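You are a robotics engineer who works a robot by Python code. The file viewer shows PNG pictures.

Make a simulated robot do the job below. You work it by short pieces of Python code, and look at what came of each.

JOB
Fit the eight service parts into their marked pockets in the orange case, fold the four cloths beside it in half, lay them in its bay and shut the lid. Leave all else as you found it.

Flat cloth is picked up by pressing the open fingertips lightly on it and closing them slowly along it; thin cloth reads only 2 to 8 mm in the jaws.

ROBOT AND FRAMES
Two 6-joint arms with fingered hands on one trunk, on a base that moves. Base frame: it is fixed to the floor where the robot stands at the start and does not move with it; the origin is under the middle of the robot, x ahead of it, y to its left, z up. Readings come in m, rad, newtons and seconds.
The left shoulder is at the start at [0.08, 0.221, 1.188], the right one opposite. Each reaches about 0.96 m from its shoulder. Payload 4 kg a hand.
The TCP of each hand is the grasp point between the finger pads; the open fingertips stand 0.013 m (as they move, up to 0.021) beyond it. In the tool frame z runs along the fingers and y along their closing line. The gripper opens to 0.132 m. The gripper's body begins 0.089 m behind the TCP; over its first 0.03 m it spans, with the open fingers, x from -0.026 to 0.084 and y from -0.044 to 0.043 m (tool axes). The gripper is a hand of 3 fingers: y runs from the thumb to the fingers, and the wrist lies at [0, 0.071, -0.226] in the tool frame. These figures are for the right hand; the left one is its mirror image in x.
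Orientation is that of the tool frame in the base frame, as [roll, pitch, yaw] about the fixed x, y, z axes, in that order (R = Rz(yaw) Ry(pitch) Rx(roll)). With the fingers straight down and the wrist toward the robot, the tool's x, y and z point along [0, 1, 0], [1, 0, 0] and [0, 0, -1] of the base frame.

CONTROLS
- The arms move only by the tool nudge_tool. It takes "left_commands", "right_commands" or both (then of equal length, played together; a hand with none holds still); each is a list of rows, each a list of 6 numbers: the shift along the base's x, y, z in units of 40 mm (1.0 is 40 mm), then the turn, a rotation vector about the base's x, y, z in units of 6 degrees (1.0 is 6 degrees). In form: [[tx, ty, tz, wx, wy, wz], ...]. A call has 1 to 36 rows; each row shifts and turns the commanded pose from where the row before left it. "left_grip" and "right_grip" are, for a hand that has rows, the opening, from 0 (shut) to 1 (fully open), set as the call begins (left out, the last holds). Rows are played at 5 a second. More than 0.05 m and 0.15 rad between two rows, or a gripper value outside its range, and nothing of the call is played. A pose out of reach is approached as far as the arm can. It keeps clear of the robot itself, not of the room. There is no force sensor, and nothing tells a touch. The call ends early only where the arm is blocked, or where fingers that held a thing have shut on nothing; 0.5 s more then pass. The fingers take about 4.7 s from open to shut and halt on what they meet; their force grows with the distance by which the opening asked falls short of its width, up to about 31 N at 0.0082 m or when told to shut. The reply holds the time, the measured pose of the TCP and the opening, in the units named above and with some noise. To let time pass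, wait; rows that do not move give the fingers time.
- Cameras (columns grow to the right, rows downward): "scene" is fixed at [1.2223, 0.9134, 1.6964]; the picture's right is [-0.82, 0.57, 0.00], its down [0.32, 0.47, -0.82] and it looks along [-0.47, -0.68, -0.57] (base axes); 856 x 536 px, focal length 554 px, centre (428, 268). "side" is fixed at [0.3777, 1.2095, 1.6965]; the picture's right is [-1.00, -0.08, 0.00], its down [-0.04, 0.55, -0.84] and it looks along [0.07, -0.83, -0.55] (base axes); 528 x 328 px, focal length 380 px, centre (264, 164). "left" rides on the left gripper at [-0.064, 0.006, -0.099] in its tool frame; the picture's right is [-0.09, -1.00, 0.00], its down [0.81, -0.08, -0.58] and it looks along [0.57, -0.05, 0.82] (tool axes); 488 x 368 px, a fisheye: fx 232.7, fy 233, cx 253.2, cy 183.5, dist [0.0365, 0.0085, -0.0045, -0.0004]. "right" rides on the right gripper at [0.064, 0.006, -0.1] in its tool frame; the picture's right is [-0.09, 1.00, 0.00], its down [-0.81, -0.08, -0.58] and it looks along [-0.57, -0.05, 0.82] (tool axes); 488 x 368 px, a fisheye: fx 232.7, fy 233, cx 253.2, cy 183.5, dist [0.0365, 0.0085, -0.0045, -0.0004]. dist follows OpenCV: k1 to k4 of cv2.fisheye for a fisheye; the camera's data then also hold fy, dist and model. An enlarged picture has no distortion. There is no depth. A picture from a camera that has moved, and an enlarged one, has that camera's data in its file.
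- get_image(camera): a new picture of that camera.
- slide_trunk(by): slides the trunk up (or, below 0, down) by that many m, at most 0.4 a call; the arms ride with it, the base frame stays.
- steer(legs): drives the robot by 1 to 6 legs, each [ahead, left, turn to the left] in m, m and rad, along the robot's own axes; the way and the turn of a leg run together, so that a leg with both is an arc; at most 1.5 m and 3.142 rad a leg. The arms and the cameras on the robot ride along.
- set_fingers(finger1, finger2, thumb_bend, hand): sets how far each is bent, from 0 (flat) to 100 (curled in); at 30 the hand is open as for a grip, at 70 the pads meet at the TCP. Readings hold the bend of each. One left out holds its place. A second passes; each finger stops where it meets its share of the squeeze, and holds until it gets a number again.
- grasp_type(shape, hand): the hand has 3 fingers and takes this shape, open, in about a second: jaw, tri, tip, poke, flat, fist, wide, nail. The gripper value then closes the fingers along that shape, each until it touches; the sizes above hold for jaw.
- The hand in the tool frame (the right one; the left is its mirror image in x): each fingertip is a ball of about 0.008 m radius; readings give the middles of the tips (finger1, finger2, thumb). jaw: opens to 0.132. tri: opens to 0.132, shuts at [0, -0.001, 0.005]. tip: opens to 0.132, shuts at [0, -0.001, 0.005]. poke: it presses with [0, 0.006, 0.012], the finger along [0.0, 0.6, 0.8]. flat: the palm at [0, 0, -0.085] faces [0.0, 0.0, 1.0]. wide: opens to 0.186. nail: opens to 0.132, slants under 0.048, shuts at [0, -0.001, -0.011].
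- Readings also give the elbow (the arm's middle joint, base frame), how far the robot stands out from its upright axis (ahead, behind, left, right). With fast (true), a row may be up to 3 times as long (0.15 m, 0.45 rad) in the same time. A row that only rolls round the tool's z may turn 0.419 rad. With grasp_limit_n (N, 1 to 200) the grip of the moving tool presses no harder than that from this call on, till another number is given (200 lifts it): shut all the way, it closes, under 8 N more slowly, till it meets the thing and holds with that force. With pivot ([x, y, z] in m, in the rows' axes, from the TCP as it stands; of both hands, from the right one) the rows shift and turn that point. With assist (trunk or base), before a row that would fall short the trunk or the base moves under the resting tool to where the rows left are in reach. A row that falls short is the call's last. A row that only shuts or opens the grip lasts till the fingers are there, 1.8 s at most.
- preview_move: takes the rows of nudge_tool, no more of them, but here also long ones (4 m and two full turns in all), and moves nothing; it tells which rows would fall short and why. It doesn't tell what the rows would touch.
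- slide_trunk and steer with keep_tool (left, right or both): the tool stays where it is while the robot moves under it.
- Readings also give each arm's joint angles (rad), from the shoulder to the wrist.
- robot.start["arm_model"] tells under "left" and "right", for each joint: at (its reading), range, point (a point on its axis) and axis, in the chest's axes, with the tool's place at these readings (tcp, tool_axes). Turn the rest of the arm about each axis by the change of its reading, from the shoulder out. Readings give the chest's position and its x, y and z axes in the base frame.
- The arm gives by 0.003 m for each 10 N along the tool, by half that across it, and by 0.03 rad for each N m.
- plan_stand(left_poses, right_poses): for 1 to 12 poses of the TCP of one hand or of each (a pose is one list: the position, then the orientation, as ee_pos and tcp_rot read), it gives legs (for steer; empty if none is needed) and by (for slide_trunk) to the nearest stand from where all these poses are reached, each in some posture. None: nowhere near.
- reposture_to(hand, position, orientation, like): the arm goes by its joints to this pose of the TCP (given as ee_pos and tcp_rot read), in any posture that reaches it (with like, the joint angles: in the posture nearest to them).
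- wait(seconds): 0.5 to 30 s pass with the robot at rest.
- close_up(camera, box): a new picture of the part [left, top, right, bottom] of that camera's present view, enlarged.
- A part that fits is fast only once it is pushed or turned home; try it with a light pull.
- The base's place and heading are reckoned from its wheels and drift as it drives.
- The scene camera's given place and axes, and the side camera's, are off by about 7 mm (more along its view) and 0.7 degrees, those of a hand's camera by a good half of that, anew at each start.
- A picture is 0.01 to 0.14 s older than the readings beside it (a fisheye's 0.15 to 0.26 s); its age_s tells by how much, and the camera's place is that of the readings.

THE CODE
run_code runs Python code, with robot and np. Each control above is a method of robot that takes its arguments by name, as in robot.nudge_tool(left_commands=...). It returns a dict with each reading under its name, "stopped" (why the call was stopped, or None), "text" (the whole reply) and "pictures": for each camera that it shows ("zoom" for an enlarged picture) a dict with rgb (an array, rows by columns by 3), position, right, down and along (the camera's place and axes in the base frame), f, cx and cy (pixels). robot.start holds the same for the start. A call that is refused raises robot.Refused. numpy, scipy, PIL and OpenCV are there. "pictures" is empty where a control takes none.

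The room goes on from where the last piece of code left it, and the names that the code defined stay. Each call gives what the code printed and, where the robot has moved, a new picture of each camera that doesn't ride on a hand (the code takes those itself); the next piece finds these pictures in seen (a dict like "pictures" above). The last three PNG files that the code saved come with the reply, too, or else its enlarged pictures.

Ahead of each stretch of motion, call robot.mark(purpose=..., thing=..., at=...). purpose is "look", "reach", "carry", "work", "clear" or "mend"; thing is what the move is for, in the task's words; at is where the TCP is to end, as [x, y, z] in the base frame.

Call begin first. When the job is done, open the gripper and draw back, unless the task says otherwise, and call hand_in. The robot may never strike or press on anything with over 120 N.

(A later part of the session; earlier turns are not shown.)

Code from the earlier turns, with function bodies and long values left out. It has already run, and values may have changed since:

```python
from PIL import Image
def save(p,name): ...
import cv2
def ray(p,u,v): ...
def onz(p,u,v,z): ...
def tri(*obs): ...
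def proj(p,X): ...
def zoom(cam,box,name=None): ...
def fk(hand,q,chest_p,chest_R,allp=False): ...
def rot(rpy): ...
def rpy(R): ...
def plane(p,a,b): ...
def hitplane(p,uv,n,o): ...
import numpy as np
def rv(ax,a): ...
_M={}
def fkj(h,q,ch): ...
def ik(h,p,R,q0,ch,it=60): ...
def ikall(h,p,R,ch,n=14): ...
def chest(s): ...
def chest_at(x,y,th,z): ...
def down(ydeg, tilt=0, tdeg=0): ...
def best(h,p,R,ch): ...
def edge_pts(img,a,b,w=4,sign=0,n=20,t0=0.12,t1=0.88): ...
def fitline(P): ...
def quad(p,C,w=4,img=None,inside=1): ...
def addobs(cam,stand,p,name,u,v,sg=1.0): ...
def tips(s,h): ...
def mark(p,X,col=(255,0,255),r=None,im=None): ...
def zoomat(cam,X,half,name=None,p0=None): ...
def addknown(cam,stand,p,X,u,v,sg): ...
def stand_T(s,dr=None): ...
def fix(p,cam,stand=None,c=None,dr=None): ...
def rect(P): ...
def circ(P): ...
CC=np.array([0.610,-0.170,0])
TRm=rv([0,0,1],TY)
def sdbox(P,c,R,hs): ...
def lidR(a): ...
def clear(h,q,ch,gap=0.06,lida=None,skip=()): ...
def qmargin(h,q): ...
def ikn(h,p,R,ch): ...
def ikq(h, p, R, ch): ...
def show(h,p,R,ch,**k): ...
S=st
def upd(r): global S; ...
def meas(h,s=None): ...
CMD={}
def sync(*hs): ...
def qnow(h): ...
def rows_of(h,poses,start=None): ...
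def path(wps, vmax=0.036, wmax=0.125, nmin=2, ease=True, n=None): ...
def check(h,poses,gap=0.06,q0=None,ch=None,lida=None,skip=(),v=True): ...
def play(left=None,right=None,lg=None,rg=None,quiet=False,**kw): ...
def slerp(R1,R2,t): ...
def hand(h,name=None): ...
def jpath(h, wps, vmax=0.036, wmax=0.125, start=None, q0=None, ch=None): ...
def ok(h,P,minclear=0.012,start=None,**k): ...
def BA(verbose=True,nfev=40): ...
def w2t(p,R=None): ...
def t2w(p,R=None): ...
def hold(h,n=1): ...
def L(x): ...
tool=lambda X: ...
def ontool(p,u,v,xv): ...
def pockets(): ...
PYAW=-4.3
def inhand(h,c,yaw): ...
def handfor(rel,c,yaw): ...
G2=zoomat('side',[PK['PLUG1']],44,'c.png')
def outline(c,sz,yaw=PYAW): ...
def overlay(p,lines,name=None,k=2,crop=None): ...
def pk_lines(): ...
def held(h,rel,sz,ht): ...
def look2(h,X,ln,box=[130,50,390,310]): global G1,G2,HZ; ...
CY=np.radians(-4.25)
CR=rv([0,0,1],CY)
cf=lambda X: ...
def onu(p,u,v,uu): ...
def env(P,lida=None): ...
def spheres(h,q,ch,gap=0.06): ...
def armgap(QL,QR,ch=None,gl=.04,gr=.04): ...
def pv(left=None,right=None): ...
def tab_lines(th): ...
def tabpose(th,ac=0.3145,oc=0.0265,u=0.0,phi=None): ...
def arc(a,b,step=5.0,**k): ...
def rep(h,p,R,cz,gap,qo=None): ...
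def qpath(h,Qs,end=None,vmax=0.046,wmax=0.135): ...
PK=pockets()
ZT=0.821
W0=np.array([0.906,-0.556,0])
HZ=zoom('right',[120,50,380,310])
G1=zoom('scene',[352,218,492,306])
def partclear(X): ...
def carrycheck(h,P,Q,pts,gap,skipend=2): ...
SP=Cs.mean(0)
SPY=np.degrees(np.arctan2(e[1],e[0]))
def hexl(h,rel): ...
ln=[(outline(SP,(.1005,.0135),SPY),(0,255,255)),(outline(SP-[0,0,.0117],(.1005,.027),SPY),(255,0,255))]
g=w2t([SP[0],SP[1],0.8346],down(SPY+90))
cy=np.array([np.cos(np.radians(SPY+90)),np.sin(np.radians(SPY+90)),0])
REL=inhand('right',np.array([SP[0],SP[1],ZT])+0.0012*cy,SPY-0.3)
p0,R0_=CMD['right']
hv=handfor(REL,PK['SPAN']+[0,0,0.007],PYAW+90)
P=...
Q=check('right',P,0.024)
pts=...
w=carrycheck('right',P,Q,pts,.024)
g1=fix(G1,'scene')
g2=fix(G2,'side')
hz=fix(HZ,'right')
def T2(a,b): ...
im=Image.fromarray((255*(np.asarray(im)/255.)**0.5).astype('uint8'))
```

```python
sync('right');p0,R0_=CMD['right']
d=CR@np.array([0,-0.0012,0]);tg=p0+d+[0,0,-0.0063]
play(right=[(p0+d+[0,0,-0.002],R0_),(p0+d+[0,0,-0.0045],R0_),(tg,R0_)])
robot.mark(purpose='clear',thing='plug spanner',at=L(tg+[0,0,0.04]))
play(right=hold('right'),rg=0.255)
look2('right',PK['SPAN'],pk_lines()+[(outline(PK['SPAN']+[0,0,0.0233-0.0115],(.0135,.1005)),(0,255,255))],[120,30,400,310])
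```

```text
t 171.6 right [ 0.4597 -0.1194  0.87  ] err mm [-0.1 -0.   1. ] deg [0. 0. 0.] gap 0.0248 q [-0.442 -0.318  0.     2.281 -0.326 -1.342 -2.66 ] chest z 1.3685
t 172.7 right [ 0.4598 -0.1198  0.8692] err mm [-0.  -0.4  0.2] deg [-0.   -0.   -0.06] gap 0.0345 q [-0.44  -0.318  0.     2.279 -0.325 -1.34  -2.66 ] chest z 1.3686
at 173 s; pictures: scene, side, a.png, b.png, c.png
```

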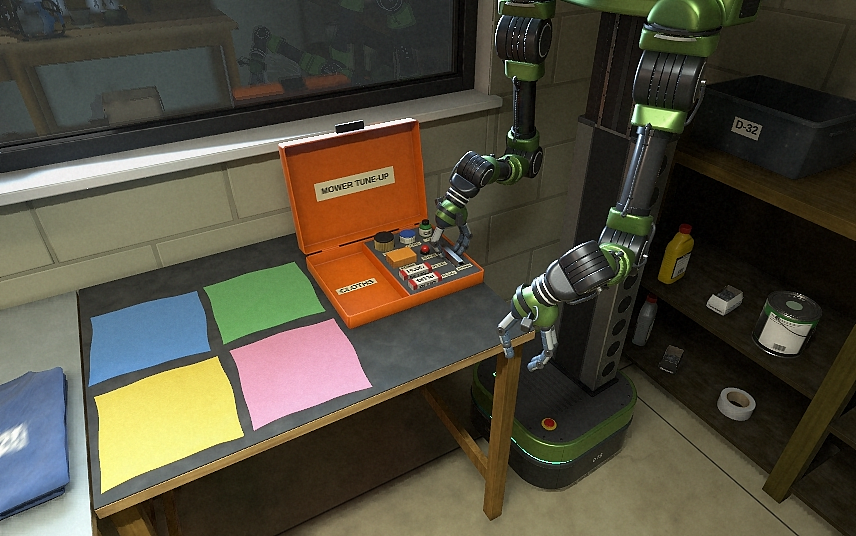

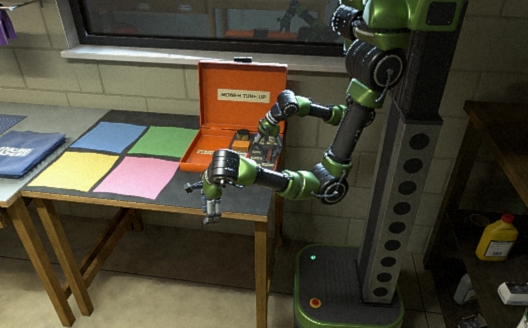

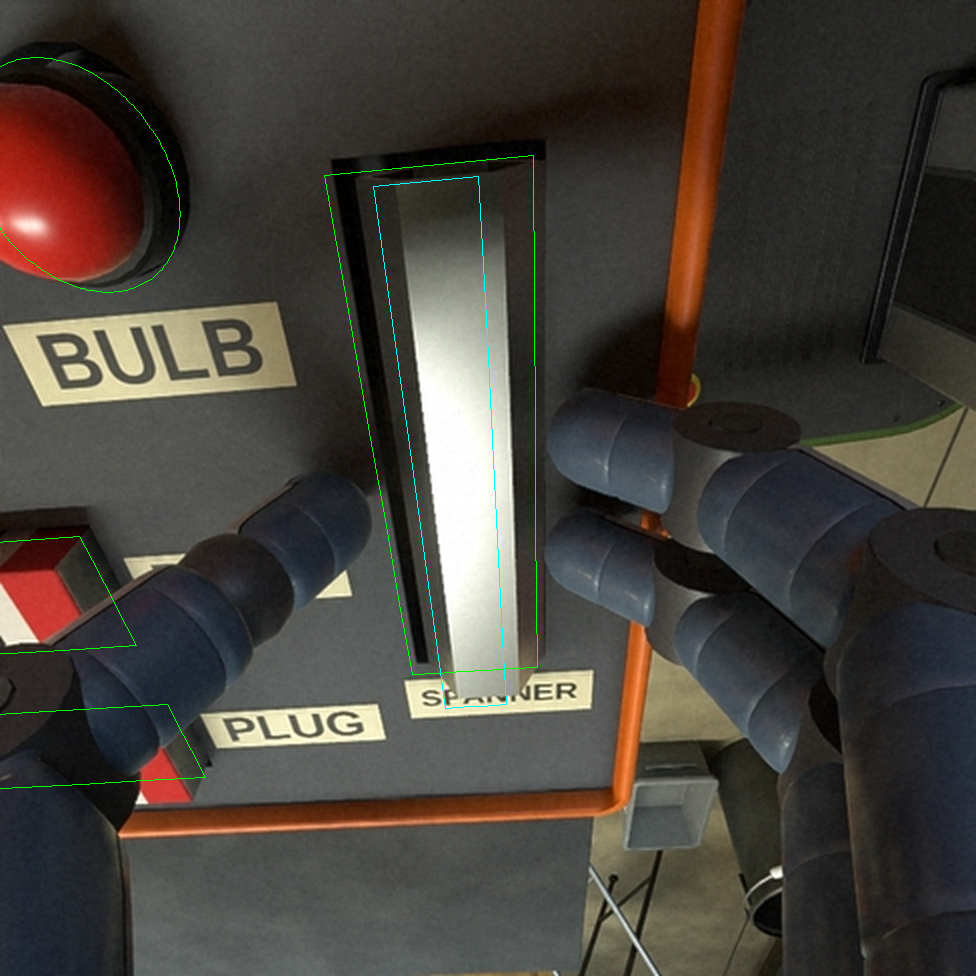

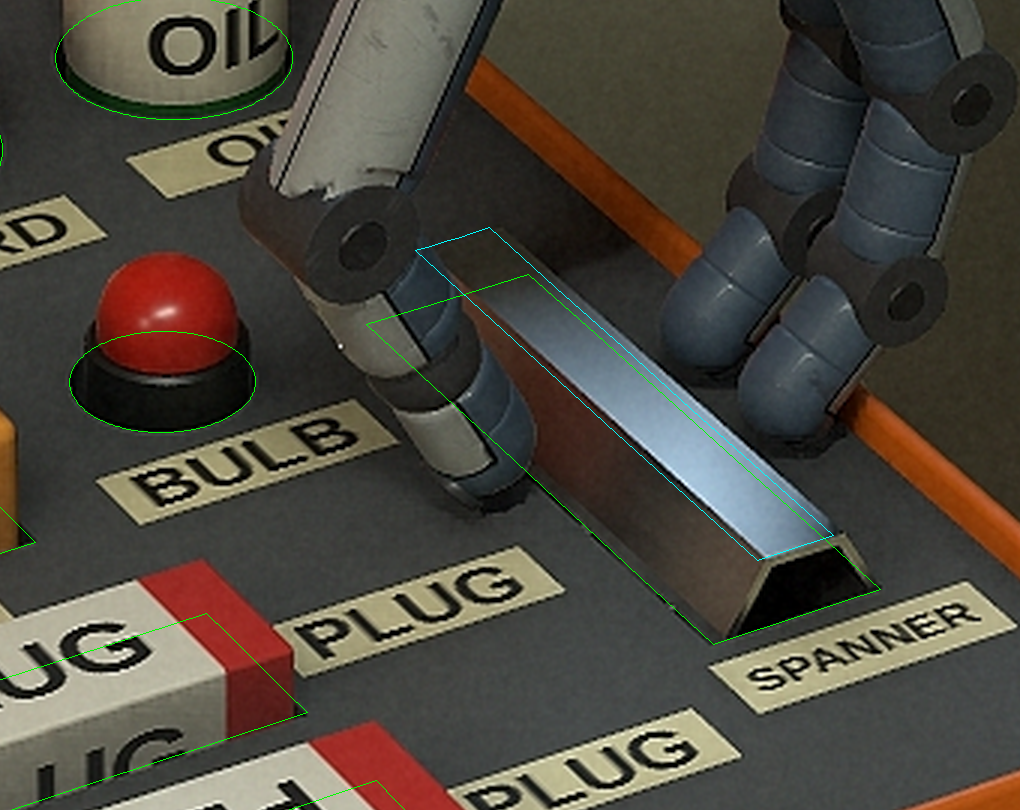

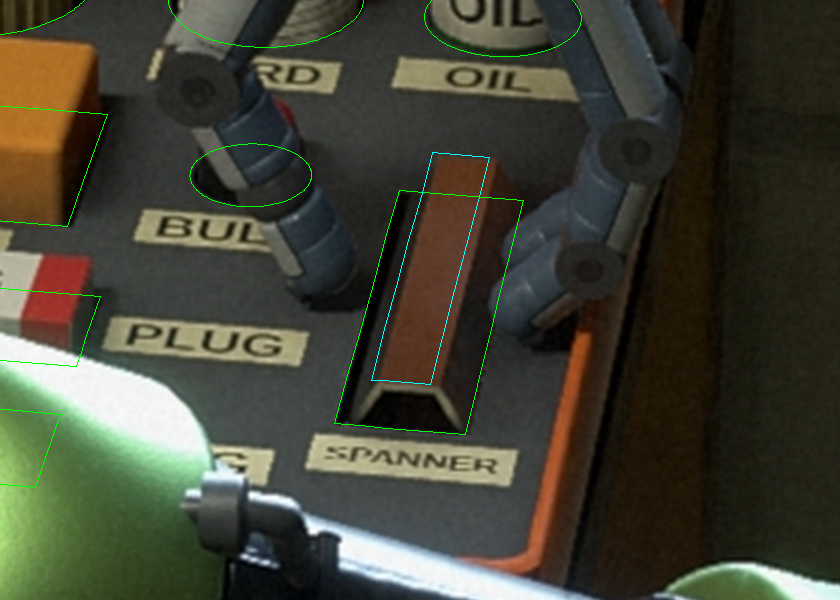

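```python
def topview(p,z,x0,x1,y0,y1,res=0.001):
    # picture as seen from the table's front: +x to the left, -y up
    xs=np.arange(x1,x0,-res);ys=np.arange(y0,y1,res);X,Y=np.meshgrid(xs,ys)
    uv=proj(p,np.c_[X.ravel(),Y.ravel(),np.full(X.size,z)]).astype('float32')-0.5
    return cv2.remap(p['rgb'],uv[:,0].reshape(X.shape),uv[:,1].reshape(X.shape),cv2.INTER_LINEAR),xs,ys
CS=zoom('scene',[60,250,440,500],'a.png');cs=fix(CS,'scene')
T,xs,ys=topview(cs,ZT+0.0015,0.78,1.42,-0.45,0.22);Image.fromarray(T).save('b.png')
hsv=cv2.cvtColor(T,cv2.COLOR_RGB2HSV).astype(int);H,Sa,V=hsv[...,0],hsv[...,1],hsv[...,2]
M={'pink':((H>150)|(H<2))&(Sa>40)&(V>130),'yellow':(H>20)&(H<35)&(Sa>120)&(V>170),'green':(H>45)&(H<75)&(Sa>70)&(V>80),'blue':(H>95)&(H<115)&(Sa>90)&(V>100)}
CL={}
for n,m in M.items():
    c=max(cv2.findContours(m.astype('uint8'),cv2.RETR_EXTERNAL,cv2.CHAIN_APPROX_NONE)[0],key=cv2.contourArea)[:,0];P=np.c_[xs[c[:,0]],ys[c[:,1]]]
    mo=cv2.moments(c);cen=np.array([np.interp(mo['m10']/mo['m00'],range(len(xs)),xs),np.interp(mo['m01']/mo['m00'],range(len(ys)),ys)])
    cor=np.array([P[np.argmax(P@d)] for d in [(1,-1),(-1,-1),(-1,1),(1,1)]]);CL[n]=dict(P=P,cen=cen,cor=cor)
    print(n,cen,'area',mo['m00']*1e-6,cor.tolist(),rect(np.c_[cor,[0]*4]))
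BY=zoom('scene',[290,225,432,335],'c.png');BYD=zoom('side',[170,115,258,175])
```

```text
pink [0.965  0.0126] area 0.061875 [[1.075000000000038, -0.12299999999999972], [0.829000000000065, -0.0939999999999997], [0.8610000000000615, 0.15600000000000053], [1.1080000000000343, 0.1260000000000005]] c [0.9683 0.0163 0.    ]  a 0.2483 @173.2  b 0.2516 @82.6
yellow [ 1.2371 -0.0094] area 0.061018499999999996 [[1.3520000000000074, -0.13999999999999974], [1.1060000000000345, -0.11899999999999972], [1.1300000000000319, 0.1280000000000005], [1.374000000000005, 0.11000000000000049]] c [ 1.2405 -0.0052  0.    ]  a 0.2458 @175.4  b 0.2496 @84.7
green [ 0.9422 -0.2711] area 0.061982999999999996 [[1.05600000000004, -0.40299999999999997], [0.811000000000067, -0.38299999999999995], [0.8330000000000646, -0.13199999999999973], [1.0800000000000374, -0.15099999999999975]] c [ 0.945  -0.2672  0.    ]  a 0.2468 @175.5  b 0.2525 @84.8
blue [ 1.2142 -0.2923] area 0.061300499999999994 [[1.3210000000000108, -0.429], [1.0800000000000374, -0.39699999999999996], [1.1130000000000337, -0.14799999999999974], [1.3580000000000068, -0.18099999999999977]] c [ 1.218  -0.2887  0.    ]  a 0.2452 @172.4  b 0.2510 @82.0
at 173 s; pictures: a.png, b.png, c.png
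```

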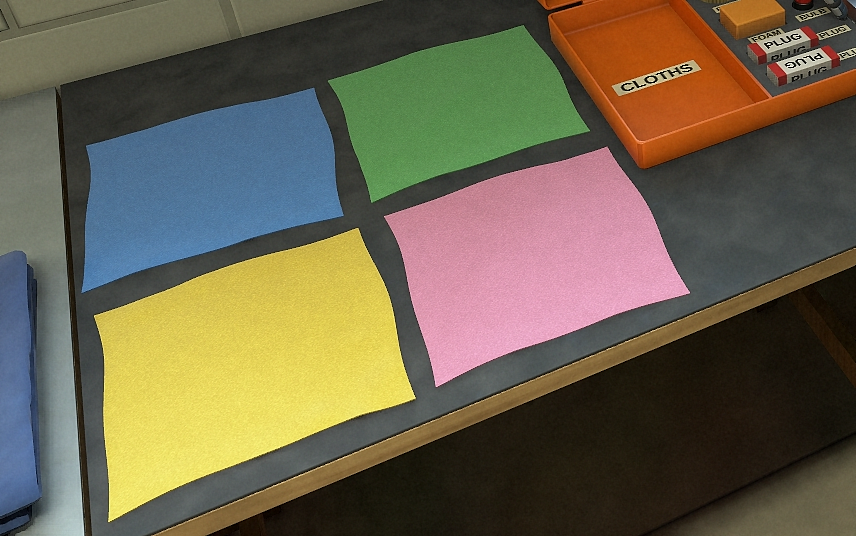

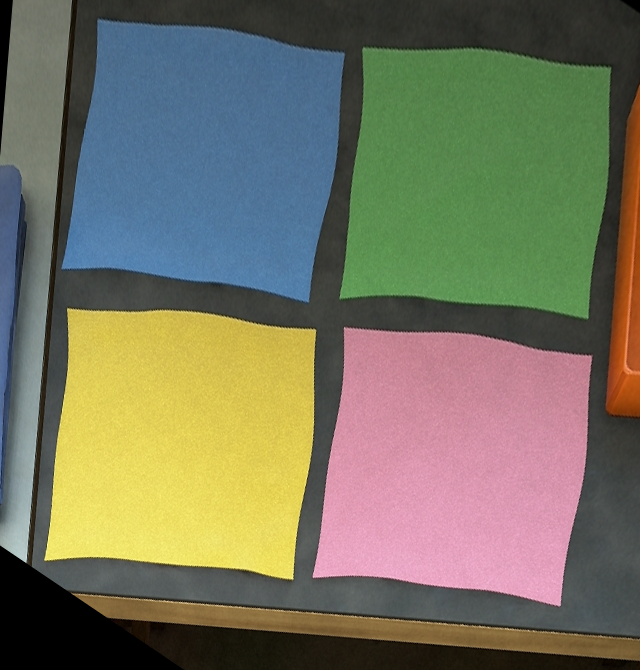

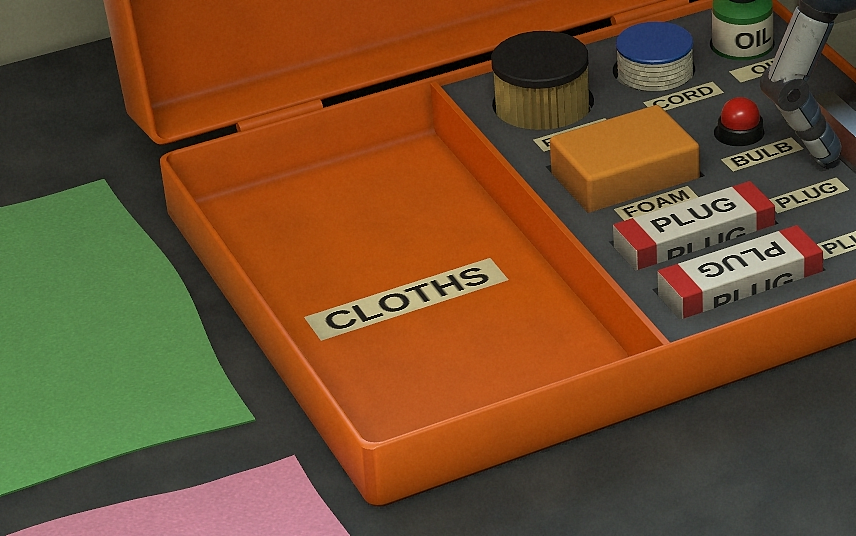

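```python
import inspect
print(S.keys())
p=robot.get_image(camera='scene')
from PIL import Image
Image.fromarray(p['pictures']['scene']['rgb']).save('a.png')
p=robot.get_image(camera='side')
Image.fromarray(p['pictures']['side']['rgb']).save('b.png')
```

```text
dict_keys(['stopped', 'text', 't', 'left_ee_pos', 'left_tcp_rot', 'left_finger_gap', 'left_shape', 'left_bend', 'left_fingertips', 'left_joint angles', 'left_elbow', 'right_ee_pos', 'right_tcp_rot', 'right_finger_gap', 'right_shape', 'right_bend', 'right_fingertips', 'right_joint angles', 'right_elbow', "right joints allow a turn about the tool's z of", 'trunk travel left (down, up)', 'robot x, y, heading', 'stands out', 'chest position', 'chest axes', 'pictures'])
at 173 s; pictures: a.png, b.png
```

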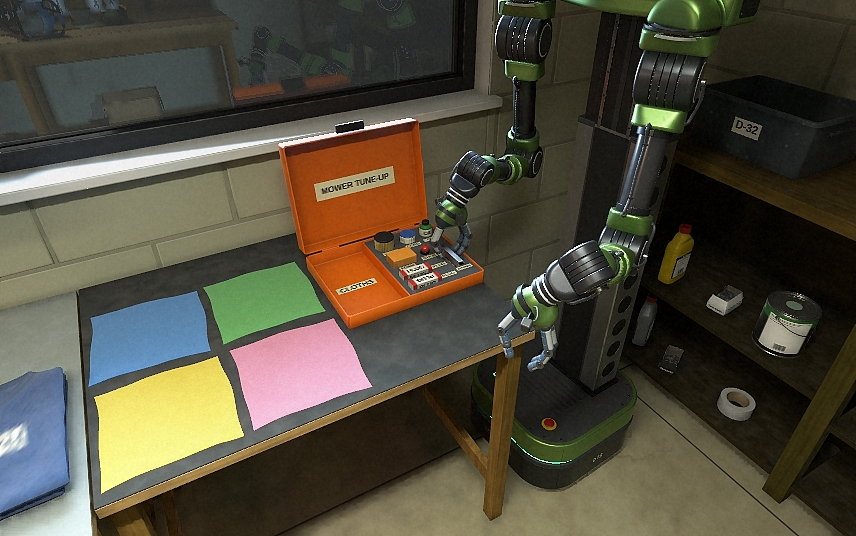

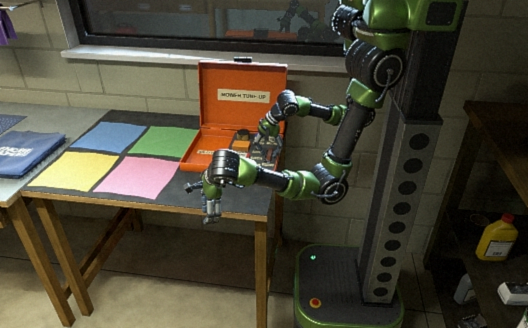

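```python
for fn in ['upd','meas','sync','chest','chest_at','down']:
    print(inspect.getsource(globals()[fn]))
print(_M['left'][5],_M['right'][5])
print(S['text'])
BY=zoomat('scene',[CC+CR@[0.11,0,0.84]],75);BYD=zoomat('side',[CC+CR@[0.11,0,0.84]],44)
def cw(u,v,z): return CC+CR@[u,v,0]+[0,0,z-CC[2]]
print(CC)
def rectl(u0,u1,v0,v1,z,col): return ([cw(u0,v0,z),cw(u1,v0,z),cw(u1,v1,z),cw(u0,v1,z),cw(u0,v0,z)],col)
ln=[rectl(.03,.19,-.142,.142,.861,(0,255,0)),rectl(.03,.19,-.142,.142,.825,(0,255,255))]
overlay(fix(BY,'scene'),ln,'a.png',2);overlay(fix(BYD,'side'),ln,'b.png',2)
save(BY,'c.png')
```

```text
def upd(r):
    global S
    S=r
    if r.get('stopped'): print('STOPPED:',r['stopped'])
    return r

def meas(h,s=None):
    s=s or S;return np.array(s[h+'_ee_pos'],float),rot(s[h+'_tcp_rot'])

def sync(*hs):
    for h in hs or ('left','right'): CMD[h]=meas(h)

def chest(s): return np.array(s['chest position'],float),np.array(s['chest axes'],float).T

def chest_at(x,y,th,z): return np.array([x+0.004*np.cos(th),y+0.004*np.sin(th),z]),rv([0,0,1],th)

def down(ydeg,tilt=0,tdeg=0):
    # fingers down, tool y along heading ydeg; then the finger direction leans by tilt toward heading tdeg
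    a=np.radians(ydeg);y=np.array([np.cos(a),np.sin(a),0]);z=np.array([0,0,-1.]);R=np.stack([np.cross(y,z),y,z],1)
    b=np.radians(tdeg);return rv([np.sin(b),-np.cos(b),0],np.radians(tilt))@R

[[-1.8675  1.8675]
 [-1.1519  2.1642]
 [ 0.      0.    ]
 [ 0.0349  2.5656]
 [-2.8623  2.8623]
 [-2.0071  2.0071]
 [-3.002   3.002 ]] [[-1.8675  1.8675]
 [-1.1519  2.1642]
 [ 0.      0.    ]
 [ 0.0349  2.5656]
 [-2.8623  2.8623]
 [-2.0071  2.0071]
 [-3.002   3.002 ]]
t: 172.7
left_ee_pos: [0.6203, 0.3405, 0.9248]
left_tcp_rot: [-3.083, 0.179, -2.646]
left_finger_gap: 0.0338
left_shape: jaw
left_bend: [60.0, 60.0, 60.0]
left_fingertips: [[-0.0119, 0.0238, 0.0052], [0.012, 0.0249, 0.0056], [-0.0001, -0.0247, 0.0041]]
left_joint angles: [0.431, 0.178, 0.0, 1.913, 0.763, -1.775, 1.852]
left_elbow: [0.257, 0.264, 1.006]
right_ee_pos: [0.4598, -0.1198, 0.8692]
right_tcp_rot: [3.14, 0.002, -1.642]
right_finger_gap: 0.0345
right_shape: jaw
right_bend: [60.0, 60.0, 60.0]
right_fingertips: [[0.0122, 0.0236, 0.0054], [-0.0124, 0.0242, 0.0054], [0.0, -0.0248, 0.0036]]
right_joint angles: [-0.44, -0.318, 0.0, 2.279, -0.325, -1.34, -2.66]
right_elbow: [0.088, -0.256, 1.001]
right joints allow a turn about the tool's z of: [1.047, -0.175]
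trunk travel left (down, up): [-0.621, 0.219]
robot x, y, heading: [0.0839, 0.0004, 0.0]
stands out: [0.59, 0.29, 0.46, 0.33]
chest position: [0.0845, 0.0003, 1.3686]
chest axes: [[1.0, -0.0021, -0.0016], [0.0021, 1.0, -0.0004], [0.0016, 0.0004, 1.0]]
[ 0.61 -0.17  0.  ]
at 173 s; pictures: a.png, b.png, c.png
```

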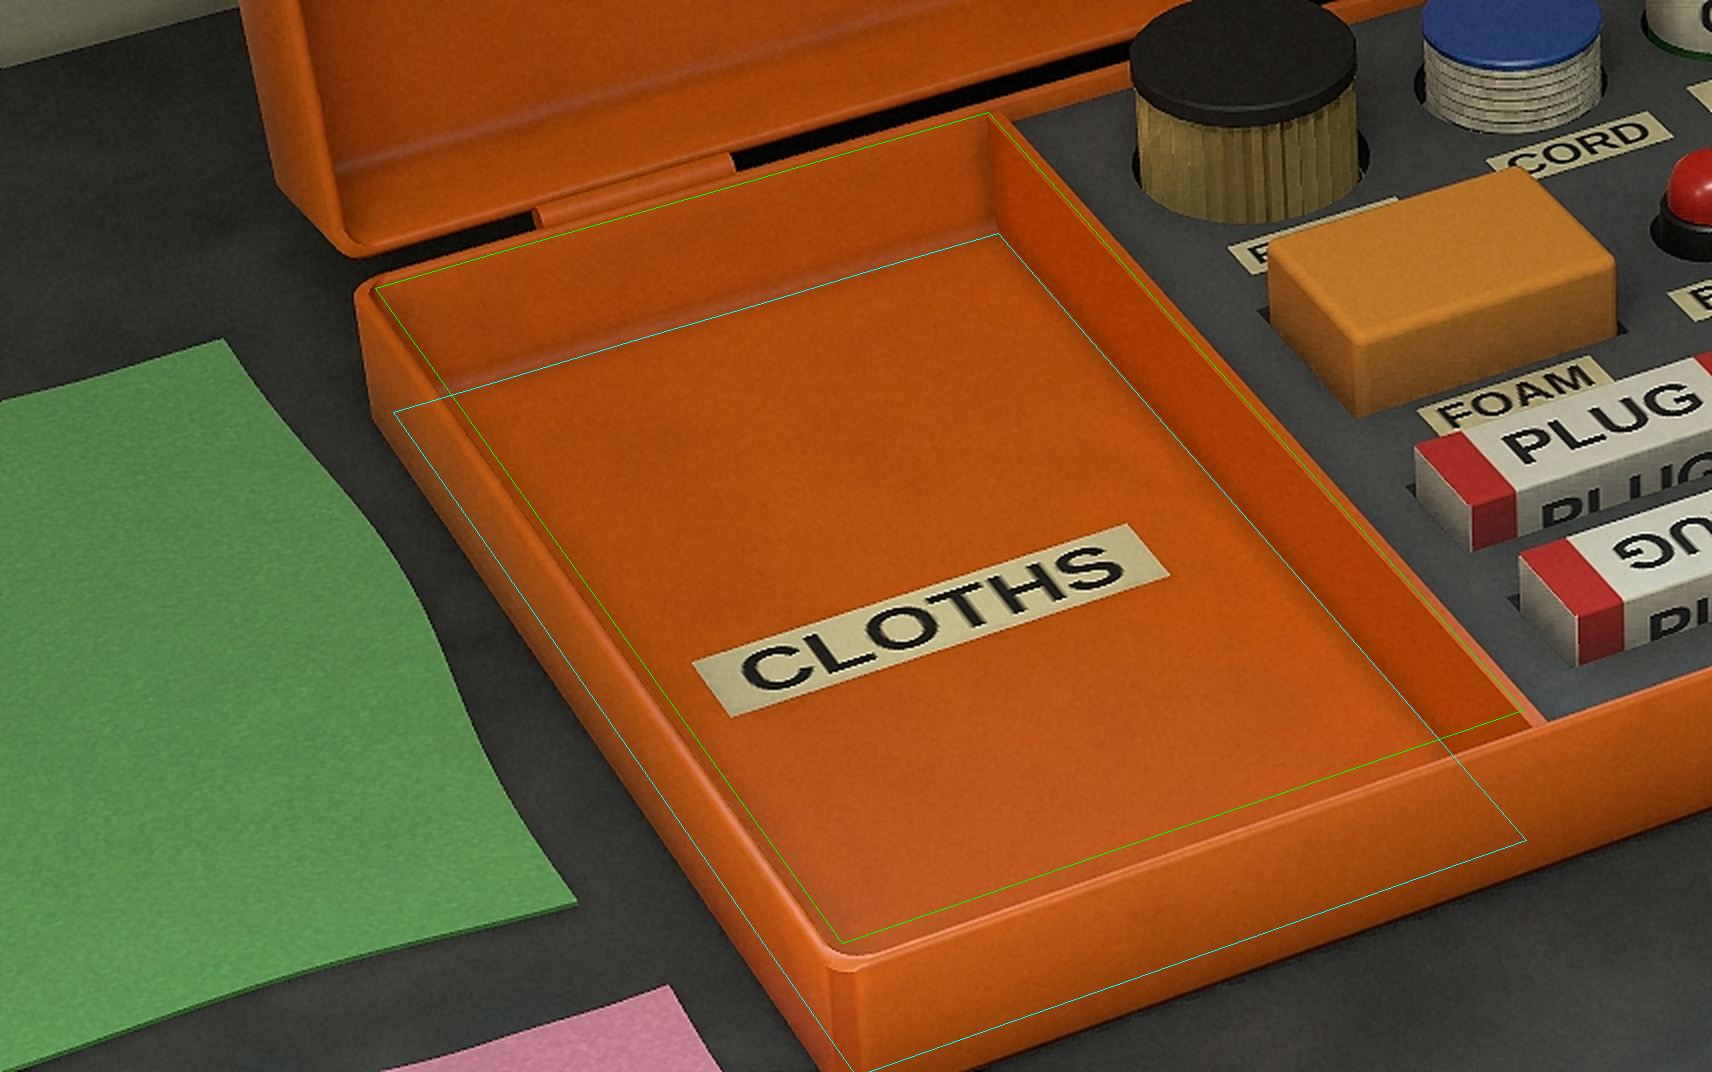

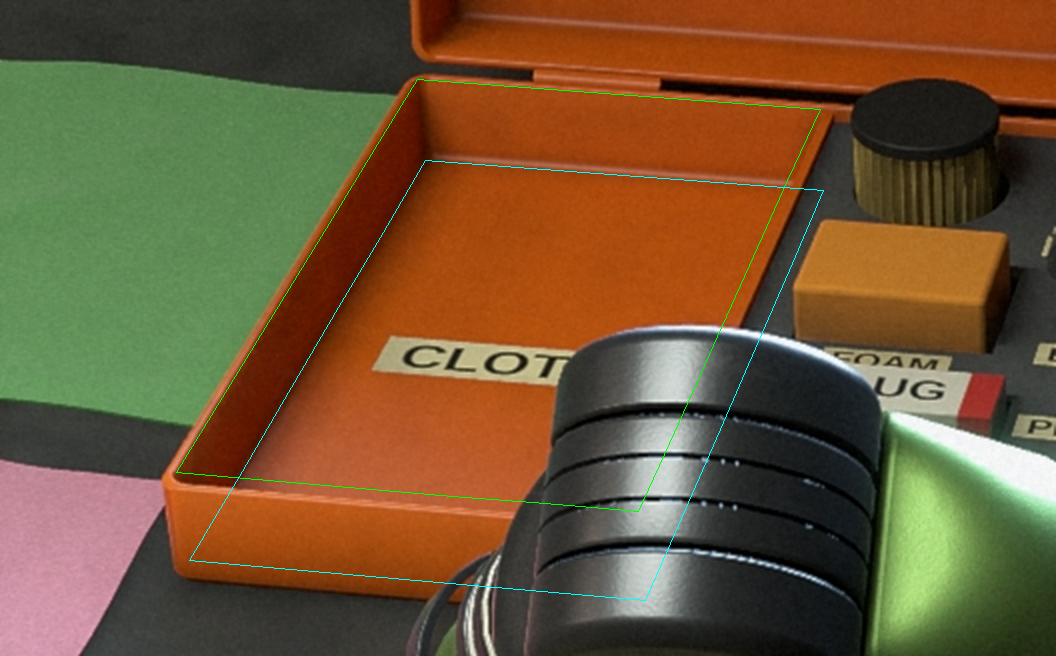

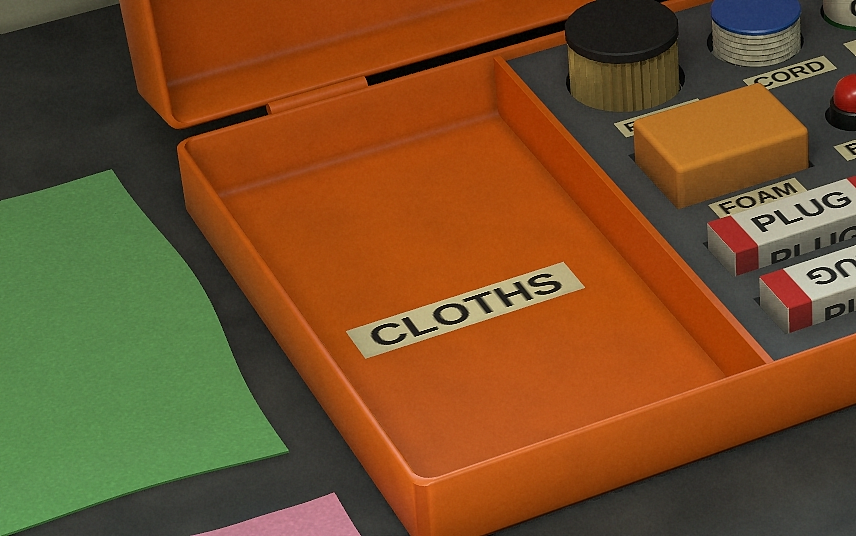

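```python
for h in ('left','right'):
    for a in _M[h]: print(np.round(a,4))
    print()
for n in CL: print(n,CL[n]['cen'],np.round(CL[n]['cor'],4).tolist())
print(W0,TRm,np.degrees(CY))
import time
t=time.time();q=ikq('left',[0.62,0.34,0.925],down(118,11,10),chest(S));print(q,time.time()-t)
```

```text
[[ 0.076   0.2206  0.104 ]
 [ 0.0763  0.2206  0.0004]
 [ 0.1399  0.241  -0.0901]
 [ 0.3176  0.2978 -0.2787]
 [ 0.4237  0.3319 -0.3101]
 [ 0.6448  0.4028 -0.2964]
 [ 0.6291  0.4134 -0.3638]]
[[-0.0031 -0.0002  1.    ]
 [ 0.3056 -0.9522  0.0008]
 [ 0.      0.      0.    ]
 [ 0.3056 -0.9522  0.0008]
 [-0.9505 -0.3051 -0.059 ]
 [ 0.3105 -0.9253 -0.2177]
 [ 0.2239 -0.1513  0.9628]]
[ 0.3105  0.6332  0.      0.9936 -0.2206 -1.7961 -0.2817]
[ 0.6844  0.4428 -0.526 ]
[[-0.0415  0.8899  0.4543]
 [ 0.9855 -0.0385  0.1653]
 [ 0.1646  0.4546 -0.8754]]
[[-1.8675  1.8675]
 [-1.1519  2.1642]
 [ 0.      0.    ]
 [ 0.0349  2.5656]
 [-2.8623  2.8623]
 [-2.0071  2.0071]
 [-3.002   3.002 ]]

[[ 0.076  -0.2211  0.1039]
 [ 0.0763 -0.221   0.0003]
 [ 0.1855 -0.2474  0.0056]
 [ 0.4387 -0.3084  0.0558]
 [ 0.4054 -0.3005  0.1665]
 [ 0.2714 -0.2684  0.3538]
 [ 0.2266 -0.2683  0.3001]]
[[ 0.0031  0.0002 -1.    ]
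 [-0.2342 -0.9722 -0.0009]
 [ 0.      0.      0.    ]
 [-0.2342 -0.9722 -0.0009]
 [-0.5761  0.138   0.8057]
 [-0.1098 -0.9898  0.0911]
 [-0.6406  0.0004 -0.7679]]
[ 0.2363  1.6146  0.      2.1579  0.1559  1.823  -0.1429]
[ 0.2014 -0.2683  0.128 ]
[[ 0.0004  1.      0.0029]
 [ 1.     -0.0004  0.0002]
 [ 0.0002  0.0029 -1.    ]]
[[-1.8675  1.8675]
 [-1.1519  2.1642]
 [ 0.      0.    ]
 [ 0.0349  2.5656]
 [-2.8623  2.8623]
 [-2.0071  2.0071]
 [-3.002   3.002 ]]

pink [0.965  0.0126] [[1.075, -0.123], [0.829, -0.094], [0.861, 0.156], [1.108, 0.126]]
yellow [ 1.2371 -0.0094] [[1.352, -0.14], [1.106, -0.119], [1.13, 0.128], [1.374, 0.11]]
green [ 0.9422 -0.2711] [[1.056, -0.403], [0.811, -0.383], [0.833, -0.132], [1.08, -0.151]]
blue [ 1.2142 -0.2923] [[1.321, -0.429], [1.08, -0.397], [1.113, -0.148], [1.358, -0.181]]
[ 0.906 -0.556  0.   ] [[ 0.9952  0.0976  0.    ]
 [-0.0976  0.9952  0.    ]
 [ 0.      0.      1.    ]] -4.25
[ 0.4288  0.1802  0.      1.9045  0.7615 -1.7694  1.8467] 0.0022127628326416016
at 173 s; pictures: none, as the robot has not moved
```

```python
def wrap(a): return (a+np.pi)%(2*np.pi)-np.pi
def sub1(ax,u,v):
    u=u-ax*(ax@u);v=v-ax*(ax@v);return np.arctan2(ax@np.cross(u,v),u@v)
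_AK={}
for h in('left','right'):
    P_,A_,at_,tcp_,TR_,rg_=_M[h];A_=np.array([a/max(np.linalg.norm(a),1e-9) for a in A_])
    _AK[h]=dict(w=TR_.T@(P_[5]-tcp_),L1=np.linalg.norm(P_[3]-P_[1]),L2=np.linalg.norm(P_[5]-P_[3]),e0=np.arccos((P_[3]-P_[1])@(P_[5]-P_[3])/np.linalg.norm(P_[3]-P_[1])/np.linalg.norm(P_[5]-P_[3])),A=A_)
def rod(ax,t):
    K=np.array([[0,-ax[2],ax[1]],[ax[2],0,-ax[0]],[-ax[1],ax[0],0]]);return np.eye(3)+np.sin(t)*K+(1-np.cos(t))*K@K
def aik(h,p,R,ch):
    P,_,at,tcp,TR,rg=_M[h];k=_AK[h];A=k['A'];p=ch[1].T@(np.array(p)-ch[0]);R=ch[1].T@R
    d=p+R@k['w']-P[1];D=np.linalg.norm(d);c=(D*D-k['L1']**2-k['L2']**2)/(2*k['L1']*k['L2'])
    if c>=1: return None
    d4=np.arccos(max(c,-1))-k['e0'];R4=rod(A[3],d4);w1=P[3]-P[1]+R4@(P[5]-P[3])
    fw=np.cross(A[0],A[1])*(1 if h=='left' else -1)
    d1=sub1(A[0],fw,d);R1=rod(A[0],d1);d2=sub1(A[1],w1,R1.T@d);R2=rod(A[1],d2)
    Rw=(R1@R2@R4).T@R@TR.T;v=Rw@A[6]
    d6=-np.arccos(np.clip(v@A[4],-1,1))-at[5];R6=rod(A[5],d6);d5=sub1(A[4],R6@A[6],v);R5=rod(A[4],d5)
    R7=(R5@R6).T@Rw;x=np.cross(A[6],[1,0,0.3]);d7=sub1(A[6],x,R7@x)
    return wrap(at+np.array([d1,d2,0,d4,d5,d6,d7]))
for h in('left','right'): print(aik(h,*meas(h),chest(S)),qnow(h),_AK[h]['L1'],_AK[h]['L2'],_AK[h]['e0'],_AK[h]['w'])
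TH0=np.radians(-95.6)
def edge_y(x): return 0.215+(x-0.445)*(0.131-0.215)/(1.39-0.445)
def cl_line(n,inset=0.03):
    c=np.array(CL[n]['cor']);f=(c[0]+c[1])/2;m=(c[2]+c[3])/2;e=(m-f)/np.linalg.norm(m-f)
    return np.r_[f+e*inset,ZT+.014],np.r_[m-e*inset,ZT+.014],np.degrees(np.arctan2(e[1],e[0]))-90
for n in CL: print(n,cl_line(n))
```

```text
[ 0.4289  0.183   0.      1.9011  0.7602 -1.771   1.8493] [ 0.431  0.178  0.     1.913  0.763 -1.775  1.852] 0.376938111631074 0.3440902933824202 0.7822622166275389 [ 0.      0.0707 -0.2256]
[-0.4347 -0.3116  0.      2.2704 -0.3217 -1.3395 -2.6637] [-0.44  -0.318  0.     2.279 -0.325 -1.34  -2.66 ] 0.37689888564441254 0.34408326027285896 1.9465141935946721 [-0.      0.0707 -0.2256]
pink (array([ 0.9559, -0.0788,  0.835 ]), array([0.9806, 0.1113, 0.835 ]), np.float64(-7.421590325703505))
yellow (array([ 1.2318, -0.0996,  0.835 ]), array([1.2492, 0.0891, 0.835 ]), np.float64(-5.28796447049973))
green (array([ 0.9362, -0.3631,  0.835 ]), array([ 0.9538, -0.1714,  0.835 ]), np.float64(-5.225238608750885))
blue (array([ 1.2047, -0.3833,  0.835 ]), array([ 1.2313, -0.1942,  0.835 ]), np.float64(-8.01709307365445))
at 173 s; pictures: none, as the robot has not moved
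```

```python
def bodyclear(h,q,ch):
    C,r,nm=spheres(h,q,ch,.04);c=(C-ch[0])@ch[1]
    col=sdbox(c,np.array([-0.13,0,-0.6]),np.eye(3),np.array([.09,.10,.7]))-r
    cs=sdbox(c,np.array([0.0,0,0.08]),np.eye(3),np.array([.12,.15,.14]))-r
    k=[i for i,n in enumerate(nm) if n!='upper']
    return min(col.min(),cs[k].min())
def pscore(PL,PR,ch,det=False,gap=.05):
    Q={};m=[]
    for h,P in(('left',PL),('right',PR)):
        q=aik(h,P[0],P[1],ch)
        if q is None: return -1
        rg=_M[h][5];lo=q-rg[:,0];hi=rg[:,1]-q;mm=np.minimum(lo,hi);mm[2]=9;mm[3]=min(hi[3],(q[3]-0.25)/2)
        m.append(mm.min()/5);Q[h]=q
        if m[-1]<0 and not det: return m[-1]
    for h in Q:
        m.append(min(d for d,n in clear(h,Q[h],ch,gap).values())+.01);m.append(bodyclear(h,Q[h],ch))
    g=armgap([Q['left']],[Q['right']],ch,gap,gap);m.append(g[0])
    if det: print(np.round(m,3),g,np.round(Q['left'],2),np.round(Q['right'],2))
    return min(m)
CYd=np.degrees(CY)
def pair(far,F,N,yaw,fl,fr,tilt=0,tdeg=180):
    pl,pr=(F,N) if far=='left' else (N,F)
    return (pl,down(yaw+180*fl,tilt,tdeg)),(pr,down(yaw+180*fr,tilt,tdeg))
import itertools
t=time.time();RES=[]
for far,fl,fr in itertools.product(('left','right'),(0,1),(0,1)):
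    for x,dy,dth,z in itertools.product((.78,.86,.94,1.02,1.08),(.1,.18,.26,.34),(-30,-15,0,15),(1.25,1.33,1.41)):
        ch=chest_at(x,edge_y(x)+dy,TH0+np.radians(dth),z)
        b=max(pscore(*pair(far,cw(.055,-.095,.845),cw(.055,.095,.845),CYd,fl,fr,tl,180+CYd),ch) for tl in(0,))
        b2=max(pscore(*pair(far,cw(.165,-.095,.845),cw(.165,.095,.845),CYd,fl,fr,tl,180+CYd),ch) for tl in(20,))
        if max(b,b2)<0: continue
        sc=[pscore(*pair(far,*cl_line(n),fl,fr),ch) for n in('pink','green','yellow','blue')]
        RES.append((far,fl,fr,x,dy,dth,z,b,b2,*sc))
print(time.time()-t,len(RES))
def top(key,n=8):
    for r in sorted(RES,key=key,reverse=True)[:n]: print(r[:7],np.round(r[7:],3))
print('all');top(lambda r:min(max(r[7:9]),*r[9:]))
print('pink+green');top(lambda r:min(max(r[7:9]),*r[9:11]))
print('yellow+blue');top(lambda r:min(max(r[7:9]),*r[11:]))
```

```text
2.8233284950256348 221
all
('left', 0, 1, 0.94, 0.1, 15, 1.41) [-1.     0.002 -0.013  0.029 -0.001  0.004]
('left', 0, 1, 1.02, 0.18, 0, 1.33) [-1.     0.002  0.037  0.037 -0.014 -0.013]
('left', 0, 1, 1.08, 0.1, 0, 1.41) [-1.     0.002  0.053  0.052 -0.015  0.002]
('left', 0, 1, 1.08, 0.18, -15, 1.33) [-1.     0.001  0.048  0.057 -0.007 -0.024]
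('left', 0, 1, 1.02, 0.1, 0, 1.33) [-0.049  0.001  0.017  0.056 -0.02  -0.036]
('left', 0, 1, 0.94, 0.1, 15, 1.33) [-0.038  0.002 -0.015  0.043 -0.036 -0.033]
('left', 0, 1, 1.02, 0.1, -15, 1.41) [ 0.001  0.002  0.056  0.057 -0.004 -0.037]
('left', 0, 1, 0.94, 0.18, 0, 1.33) [-1.     0.002  0.027  0.04  -0.038 -0.032]
pink+green
('right', 0, 1, 0.78, 0.1, 15, 1.41) [ 0.012 -0.008  0.028  0.027 -0.076 -0.007]
('left', 0, 1, 0.86, 0.1, 0, 1.41) [ 0.012  0.002  0.016  0.023 -0.038 -1.   ]
('left', 0, 1, 0.94, 0.1, -15, 1.41) [ 0.012  0.002  0.056  0.034 -0.037 -1.   ]
('left', 0, 1, 0.94, 0.1, 0, 1.41) [ 0.012  0.002  0.042  0.047 -0.016 -0.039]
('left', 0, 1, 0.94, 0.18, -30, 1.41) [ 0.012  0.002  0.016  0.021 -0.042 -1.   ]
('left', 0, 1, 0.94, 0.18, -15, 1.41) [ 0.012  0.002  0.038  0.04  -0.022 -1.   ]
('left', 0, 1, 1.02, 0.1, -30, 1.41) [ 0.012  0.002  0.056  0.048 -0.032 -0.058]
('left', 0, 1, 1.02, 0.18, -30, 1.41) [ 0.012  0.002  0.049  0.046 -0.019 -1.   ]
yellow+blue
('left', 0, 1, 0.94, 0.1, 15, 1.41) [-1.     0.002 -0.013  0.029 -0.001  0.004]
('left', 0, 0, 1.08, 0.1, -15, 1.33) [ 0.012  0.002 -0.103 -0.027 -0.007 -0.008]
('left', 0, 1, 1.02, 0.18, 0, 1.33) [-1.     0.002  0.037  0.037 -0.014 -0.013]
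('left', 0, 1, 1.08, 0.1, 0, 1.41) [-1.     0.002  0.053  0.052 -0.015  0.002]
('left', 0, 1, 1.02, 0.1, 15, 1.41) [-1.     0.002  0.013 -1.    -0.017  0.009]
('left', 0, 0, 1.02, 0.1, 0, 1.33) [ 0.012 -0.029 -0.128 -0.05  -0.02  -0.016]
('left', 0, 1, 1.02, 0.26, -15, 1.33) [-1.     0.002  0.041 -1.    -0.021 -0.003]
('left', 0, 1, 1.08, 0.18, -15, 1.33) [-1.     0.001  0.048  0.057 -0.007 -0.024]
at 173 s; pictures: none, as the robot has not moved
```

```python
def detail(far,fl,fr,x,dy,dth,z):
    ch=chest_at(x,edge_y(x)+dy,TH0+np.radians(dth),z);print('---',far,fl,fr,x,dy,dth,z,' [Ljoint,Rjoint,Lenv,Lbody,Renv,Rbody,gap]')
    for nm,pp in [('bayD',pair(far,cw(.055,-.095,.845),cw(.055,.095,.845),CYd,fl,fr)),('bayO',pair(far,cw(.165,-.095,.845),cw(.165,.095,.845),CYd,fl,fr,20,180+CYd))]+[(n,pair(far,*cl_line(n),fl,fr)) for n in('pink','green','yellow','blue')]:
        print(nm,end=' ');r=pscore(*pp,ch,True)
        if r==-1:print('unreach')
        elif nm[:3]=='bay':
            print('    ',{k:(round(v[0],3),v[1]) for k,v in clear('left',aik('left',*pp[0],ch),ch,.05).items() if v[0]<.04})
detail('left',0,1,1.08,.1,0,1.41)
detail('left',0,1,1.02,.18,0,1.33)
detail('left',0,1,1.02,.1,-15,1.41)
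```

```text
--- left 0 1 1.08 0.1 0 1.41  [Ljoint,Rjoint,Lenv,Lbody,Renv,Rbody,gap]
bayD unreach
bayO [0.048 0.033 0.002 0.137 0.056 0.065 0.054] (0.054, 'palm', 'cam', 0) [-0.61  0.65  0.    0.73  1.06 -0.93  1.73] [ 0.11 -0.23  0.    2.04  0.36 -1.84  1.53]
     {'lid': (np.float64(-0.008), 'cam')}
pink [0.141 0.053 0.093 0.1   0.093 0.122 0.056] (0.056, 'palm', 'cam', 0) [-0.73 -0.05  0.    1.81  0.54 -1.3   2.25] [-0.74 -0.79  0.    2.3   0.56 -1.06  2.17]
green [0.052 0.081 0.093 0.149 0.093 0.112 0.057] (0.057, 'palm', 'cam', 0) [-0.4   0.67  0.    0.77  0.68 -1.21  1.81] [-0.18 -0.04  0.    1.8   0.69 -1.6   1.83]
yellow [ 0.045  0.02   0.093  0.046  0.093  0.095 -0.015] (-0.015, 'fore', 'flange', 0) [ 0.14 -0.32  0.    2.05  0.71 -1.78  1.58] [-1.36 -0.1   0.    1.86  0.16 -1.08  2.9 ]
blue [0.072 0.111 0.093 0.157 0.093 0.12  0.002] (0.002, 'fore', 'flange', 0) [ 0.07  0.48  0.    1.09  0.7  -1.65  1.49] [-0.78  0.3   0.    1.36  0.5  -1.17  2.31]
--- left 0 1 1.02 0.18 0 1.33  [Ljoint,Rjoint,Lenv,Lbody,Renv,Rbody,gap]
bayD unreach
bayO [0.057 0.003 0.002 0.149 0.056 0.124 0.054] (0.054, 'palm', 'cam', 0) [-0.45  0.73  0.    0.82  1.   -1.16  1.81] [-0.1   0.04  0.    2.01  0.38 -1.99  1.81]
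     {'lid': (np.float64(-0.008), 'cam')}
pink [0.075 0.037 0.084 0.121 0.093 0.118 0.056] (0.056, 'palm', 'cam', 0) [-0.46  0.06  0.    1.92  0.63 -1.63  2.15] [-0.72 -0.46  0.    2.38  0.5  -1.43  2.38]
green [0.037 0.068 0.093 0.165 0.093 0.132 0.057] (0.057, 'palm', 'cam', 0) [-0.26  0.88  0.    0.62  0.69 -1.35  1.73] [-0.3   0.24  0.    1.69  0.67 -1.67  2.02]
yellow [-0.014  0.041  0.09   0.122  0.093  0.085 -0.071] (-0.071, 'fore', 'palm', 0) [ 0.3  -0.03  0.    2.02  0.78 -2.08  1.64] [-1.21  0.17  0.    1.79  0.24 -1.3   2.79]
blue [ 0.053  0.082  0.093  0.179  0.093  0.128 -0.013] (-0.013, 'fore', 'flange', 0) [ 0.17  0.79  0.    0.78  0.69 -1.71  1.42] [-0.76  0.63  0.    1.07  0.5  -1.21  2.32]
--- left 0 1 1.02 0.1 -15 1.41  [Ljoint,Rjoint,Lenv,Lbody,Renv,Rbody,gap]
bayD [0.049 0.001 0.012 0.144 0.063 0.125 0.054] (0.054, 'palm', 'cam', 0) [-0.53  0.71  0.    0.74  0.56 -0.98  2.18] [ 0.14  0.01  0.    1.76  0.7  -2.    1.38]
     {'lid': (np.float64(0.002), 'cam')}
bayO [0.103 0.047 0.002 0.136 0.056 0.104 0.054] (0.054, 'palm', 'cam', 0) [-0.27  0.3   0.    1.28  0.97 -1.11  1.89] [-0.38 -0.07  0.    1.88  0.36 -1.77  1.75]
     {'lid': (np.float64(-0.008), 'cam')}
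pink [0.103 0.077 0.093 0.085 0.093 0.116 0.056] (0.056, 'palm', 'cam', 0) [-0.36 -0.32  0.    2.05  0.58 -1.34  2.14] [-1.07 -0.52  0.    2.18  0.49 -1.15  2.33]
green [0.101 0.104 0.093 0.148 0.093 0.122 0.057] (0.057, 'palm', 'cam', 0) [-0.02  0.37  0.    1.26  0.67 -1.44  1.84] [-0.59  0.16  0.    1.56  0.66 -1.49  1.91]
yellow [-0.004  0.043  0.093 -0.005  0.093  0.057 -0.065] (-0.065, 'fore', 'wrist', 0) [ 0.81 -0.38  0.    2.1   0.66 -2.03  1.23] [-1.52  0.13  0.    1.6   0.23 -1.07  2.79]
blue [ 0.038  0.061  0.093  0.156  0.093  0.11  -0.037] (-0.037, 'fore', 'flange', 0) [ 0.51  0.35  0.    1.29  0.69 -1.82  1.39] [-1.06  0.62  0.    0.86  0.54 -1.    2.22]
at 173 s; pictures: none, as the robot has not moved
```

```python
from scipy.optimize import minimize
LEGS=np.array([[0.47,0.17],[1.35,0.09],[1.43,0.15]])
def baseclear(x,y,th):
    c=(LEGS-[x,y])@rv([0,0,1],th)[:2,:2];c=c-[-.02,0];r=0.10
    d=np.abs(c)-[.27-r,.25-r];return (np.linalg.norm(np.maximum(d,0),axis=1)+np.minimum(d.max(1),0)-r).min()-.028
def hp(p,yaw,ty=0,tx=0):
    # yaw of closing line; ty: fingers lean toward -y (far), tx: fingers lean toward -x
    return np.array(p,float),rv([np.cos(CY),np.sin(CY),0],-np.radians(ty))@rv([-np.sin(CY),np.cos(CY),0],np.radians(tx))@down(yaw)
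print(hp([0,0,0],0,10,0)[1][:,2],hp([0,0,0],0,0,10)[1][:,2])
def pickscore(n,ch,det=False):
    F,N,yw=cl_line(n);best=(-9,)
    for yl,yr,tl in itertools.product((-10,0,10),(-10,0,10),(0,)):
        s=pscore(hp(F,yw+yl,tl),hp(N,yw+180+yr),ch)-0.0003*(abs(yl)+abs(yr))
        if s>best[0]:best=(round(s,3),yl,yr,tl)
    return best
def bayscore(ch):
    best=(-9,)
    for tx,ty in itertools.product((20,30,40),(10,18)):
        s=min(pscore(hp(cw(u,-.092,z),CYd,ty,tx),hp(cw(u,.098,z),CYd+180,ty,tx*.7),ch) for u,z in((.06,.96),(.165,.845)))
        if s>best[0]:best=(round(s,3),tx,ty)
    return best
t=time.time();R2=[]
for x,dy,dth in itertools.product((1.0,1.03,1.06),(.08,.12,.16,.2),(-10,0,10,20)):
    y=edge_y(x)+dy;th=TH0+np.radians(dth);bc=baseclear(x,y,th)
    if bc<0.005: continue
    Z=(1.33,1.38,1.43,1.48,1.54);tab=np.zeros((5,5))
    for i,z in enumerate(Z):
        ch=chest_at(x,y,th,z);tab[i]=[bayscore(ch)[0]]+[pickscore(n,ch)[0] for n in('pink','green','yellow','blue')]
    R2.append((x,dy,dth,bc,tab))
print(time.time()-t)
for r in sorted(R2,key=lambda r:-r[4].min(1).max())[:4]: print(r[:4]);print(r[4])
print('free trunk')
for r in sorted(R2,key=lambda r:-r[4].max(0).min())[:3]: print(r[:4]);print(r[4])
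```

```text
[-0.0129 -0.1732 -0.9848] [-0.1732  0.0129 -0.9848]
12.95006537437439
(1.03, 0.16, 0, np.float64(0.0698071991276557))
[[-0.021  0.029  0.054 -0.01  -0.021]
 [ 0.013  0.056  0.039 -0.005 -0.002]
 [ 0.033  0.056 -1.    -0.038  0.014]
 [ 0.013  0.056 -1.    -0.02  -1.   ]
 [-1.     0.056 -1.    -0.01  -1.   ]]
(1.0, 0.16, 0, np.float64(0.09898990520000864))
[[-0.017  0.037  0.055 -0.005 -0.028]
 [ 0.018  0.056  0.048 -0.001 -0.01 ]
 [ 0.037  0.056  0.008 -0.006  0.001]
 [ 0.032  0.056 -1.    -0.037 -1.   ]
 [-1.     0.056 -1.    -0.027 -1.   ]]
(1.06, 0.08, 0, np.float64(0.0252859085918565))
[[-0.031  0.006  0.057 -0.    -0.024]
 [ 0.007  0.035  0.057 -0.018 -0.016]
 [ 0.013  0.056  0.057 -0.017  0.   ]
 [ 0.021  0.056  0.039 -0.007  0.015]
 [-1.     0.056 -1.     0.003  0.03 ]]
(1.06, 0.12, 0, np.float64(0.029582480444986233))
[[-0.029  0.012  0.057 -0.001 -0.02 ]
 [ 0.007  0.041  0.057 -0.003 -0.008]
 [ 0.04   0.056  0.038 -0.02   0.011]
 [ 0.031  0.056 -1.    -0.006  0.027]
 [-1.     0.056 -1.     0.005 -1.   ]]
free trunk
(1.06, 0.12, 10, np.float64(0.011131510596581625))
[[-0.034  0.004  0.046 -0.019 -0.008]
 [ 0.003  0.033  0.02  -0.021  0.009]
 [ 0.009  0.056 -1.    -0.014  0.025]
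 [-1.     0.056 -1.     0.    -1.   ]
 [-1.     0.056 -1.     0.017 -1.   ]]
(1.06, 0.16, 0, np.float64(0.04095319237282666))
[[-0.025  0.023  0.051 -0.001 -0.013]
 [ 0.008  0.05   0.028 -0.03   0.006]
 [ 0.025  0.056 -1.    -0.023  0.022]
 [-1.     0.056 -1.    -0.005 -1.   ]
 [-1.     0.056 -1.     0.007 -1.   ]]
(1.06, 0.12, 0, np.float64(0.029582480444986233))
[[-0.029  0.012  0.057 -0.001 -0.02 ]
 [ 0.007  0.041  0.057 -0.003 -0.008]
 [ 0.04   0.056  0.038 -0.02   0.011]
 [ 0.031  0.056 -1.    -0.006  0.027]
 [-1.     0.056 -1.     0.005 -1.   ]]
at 173 s; pictures: none, as the robot has not moved
```

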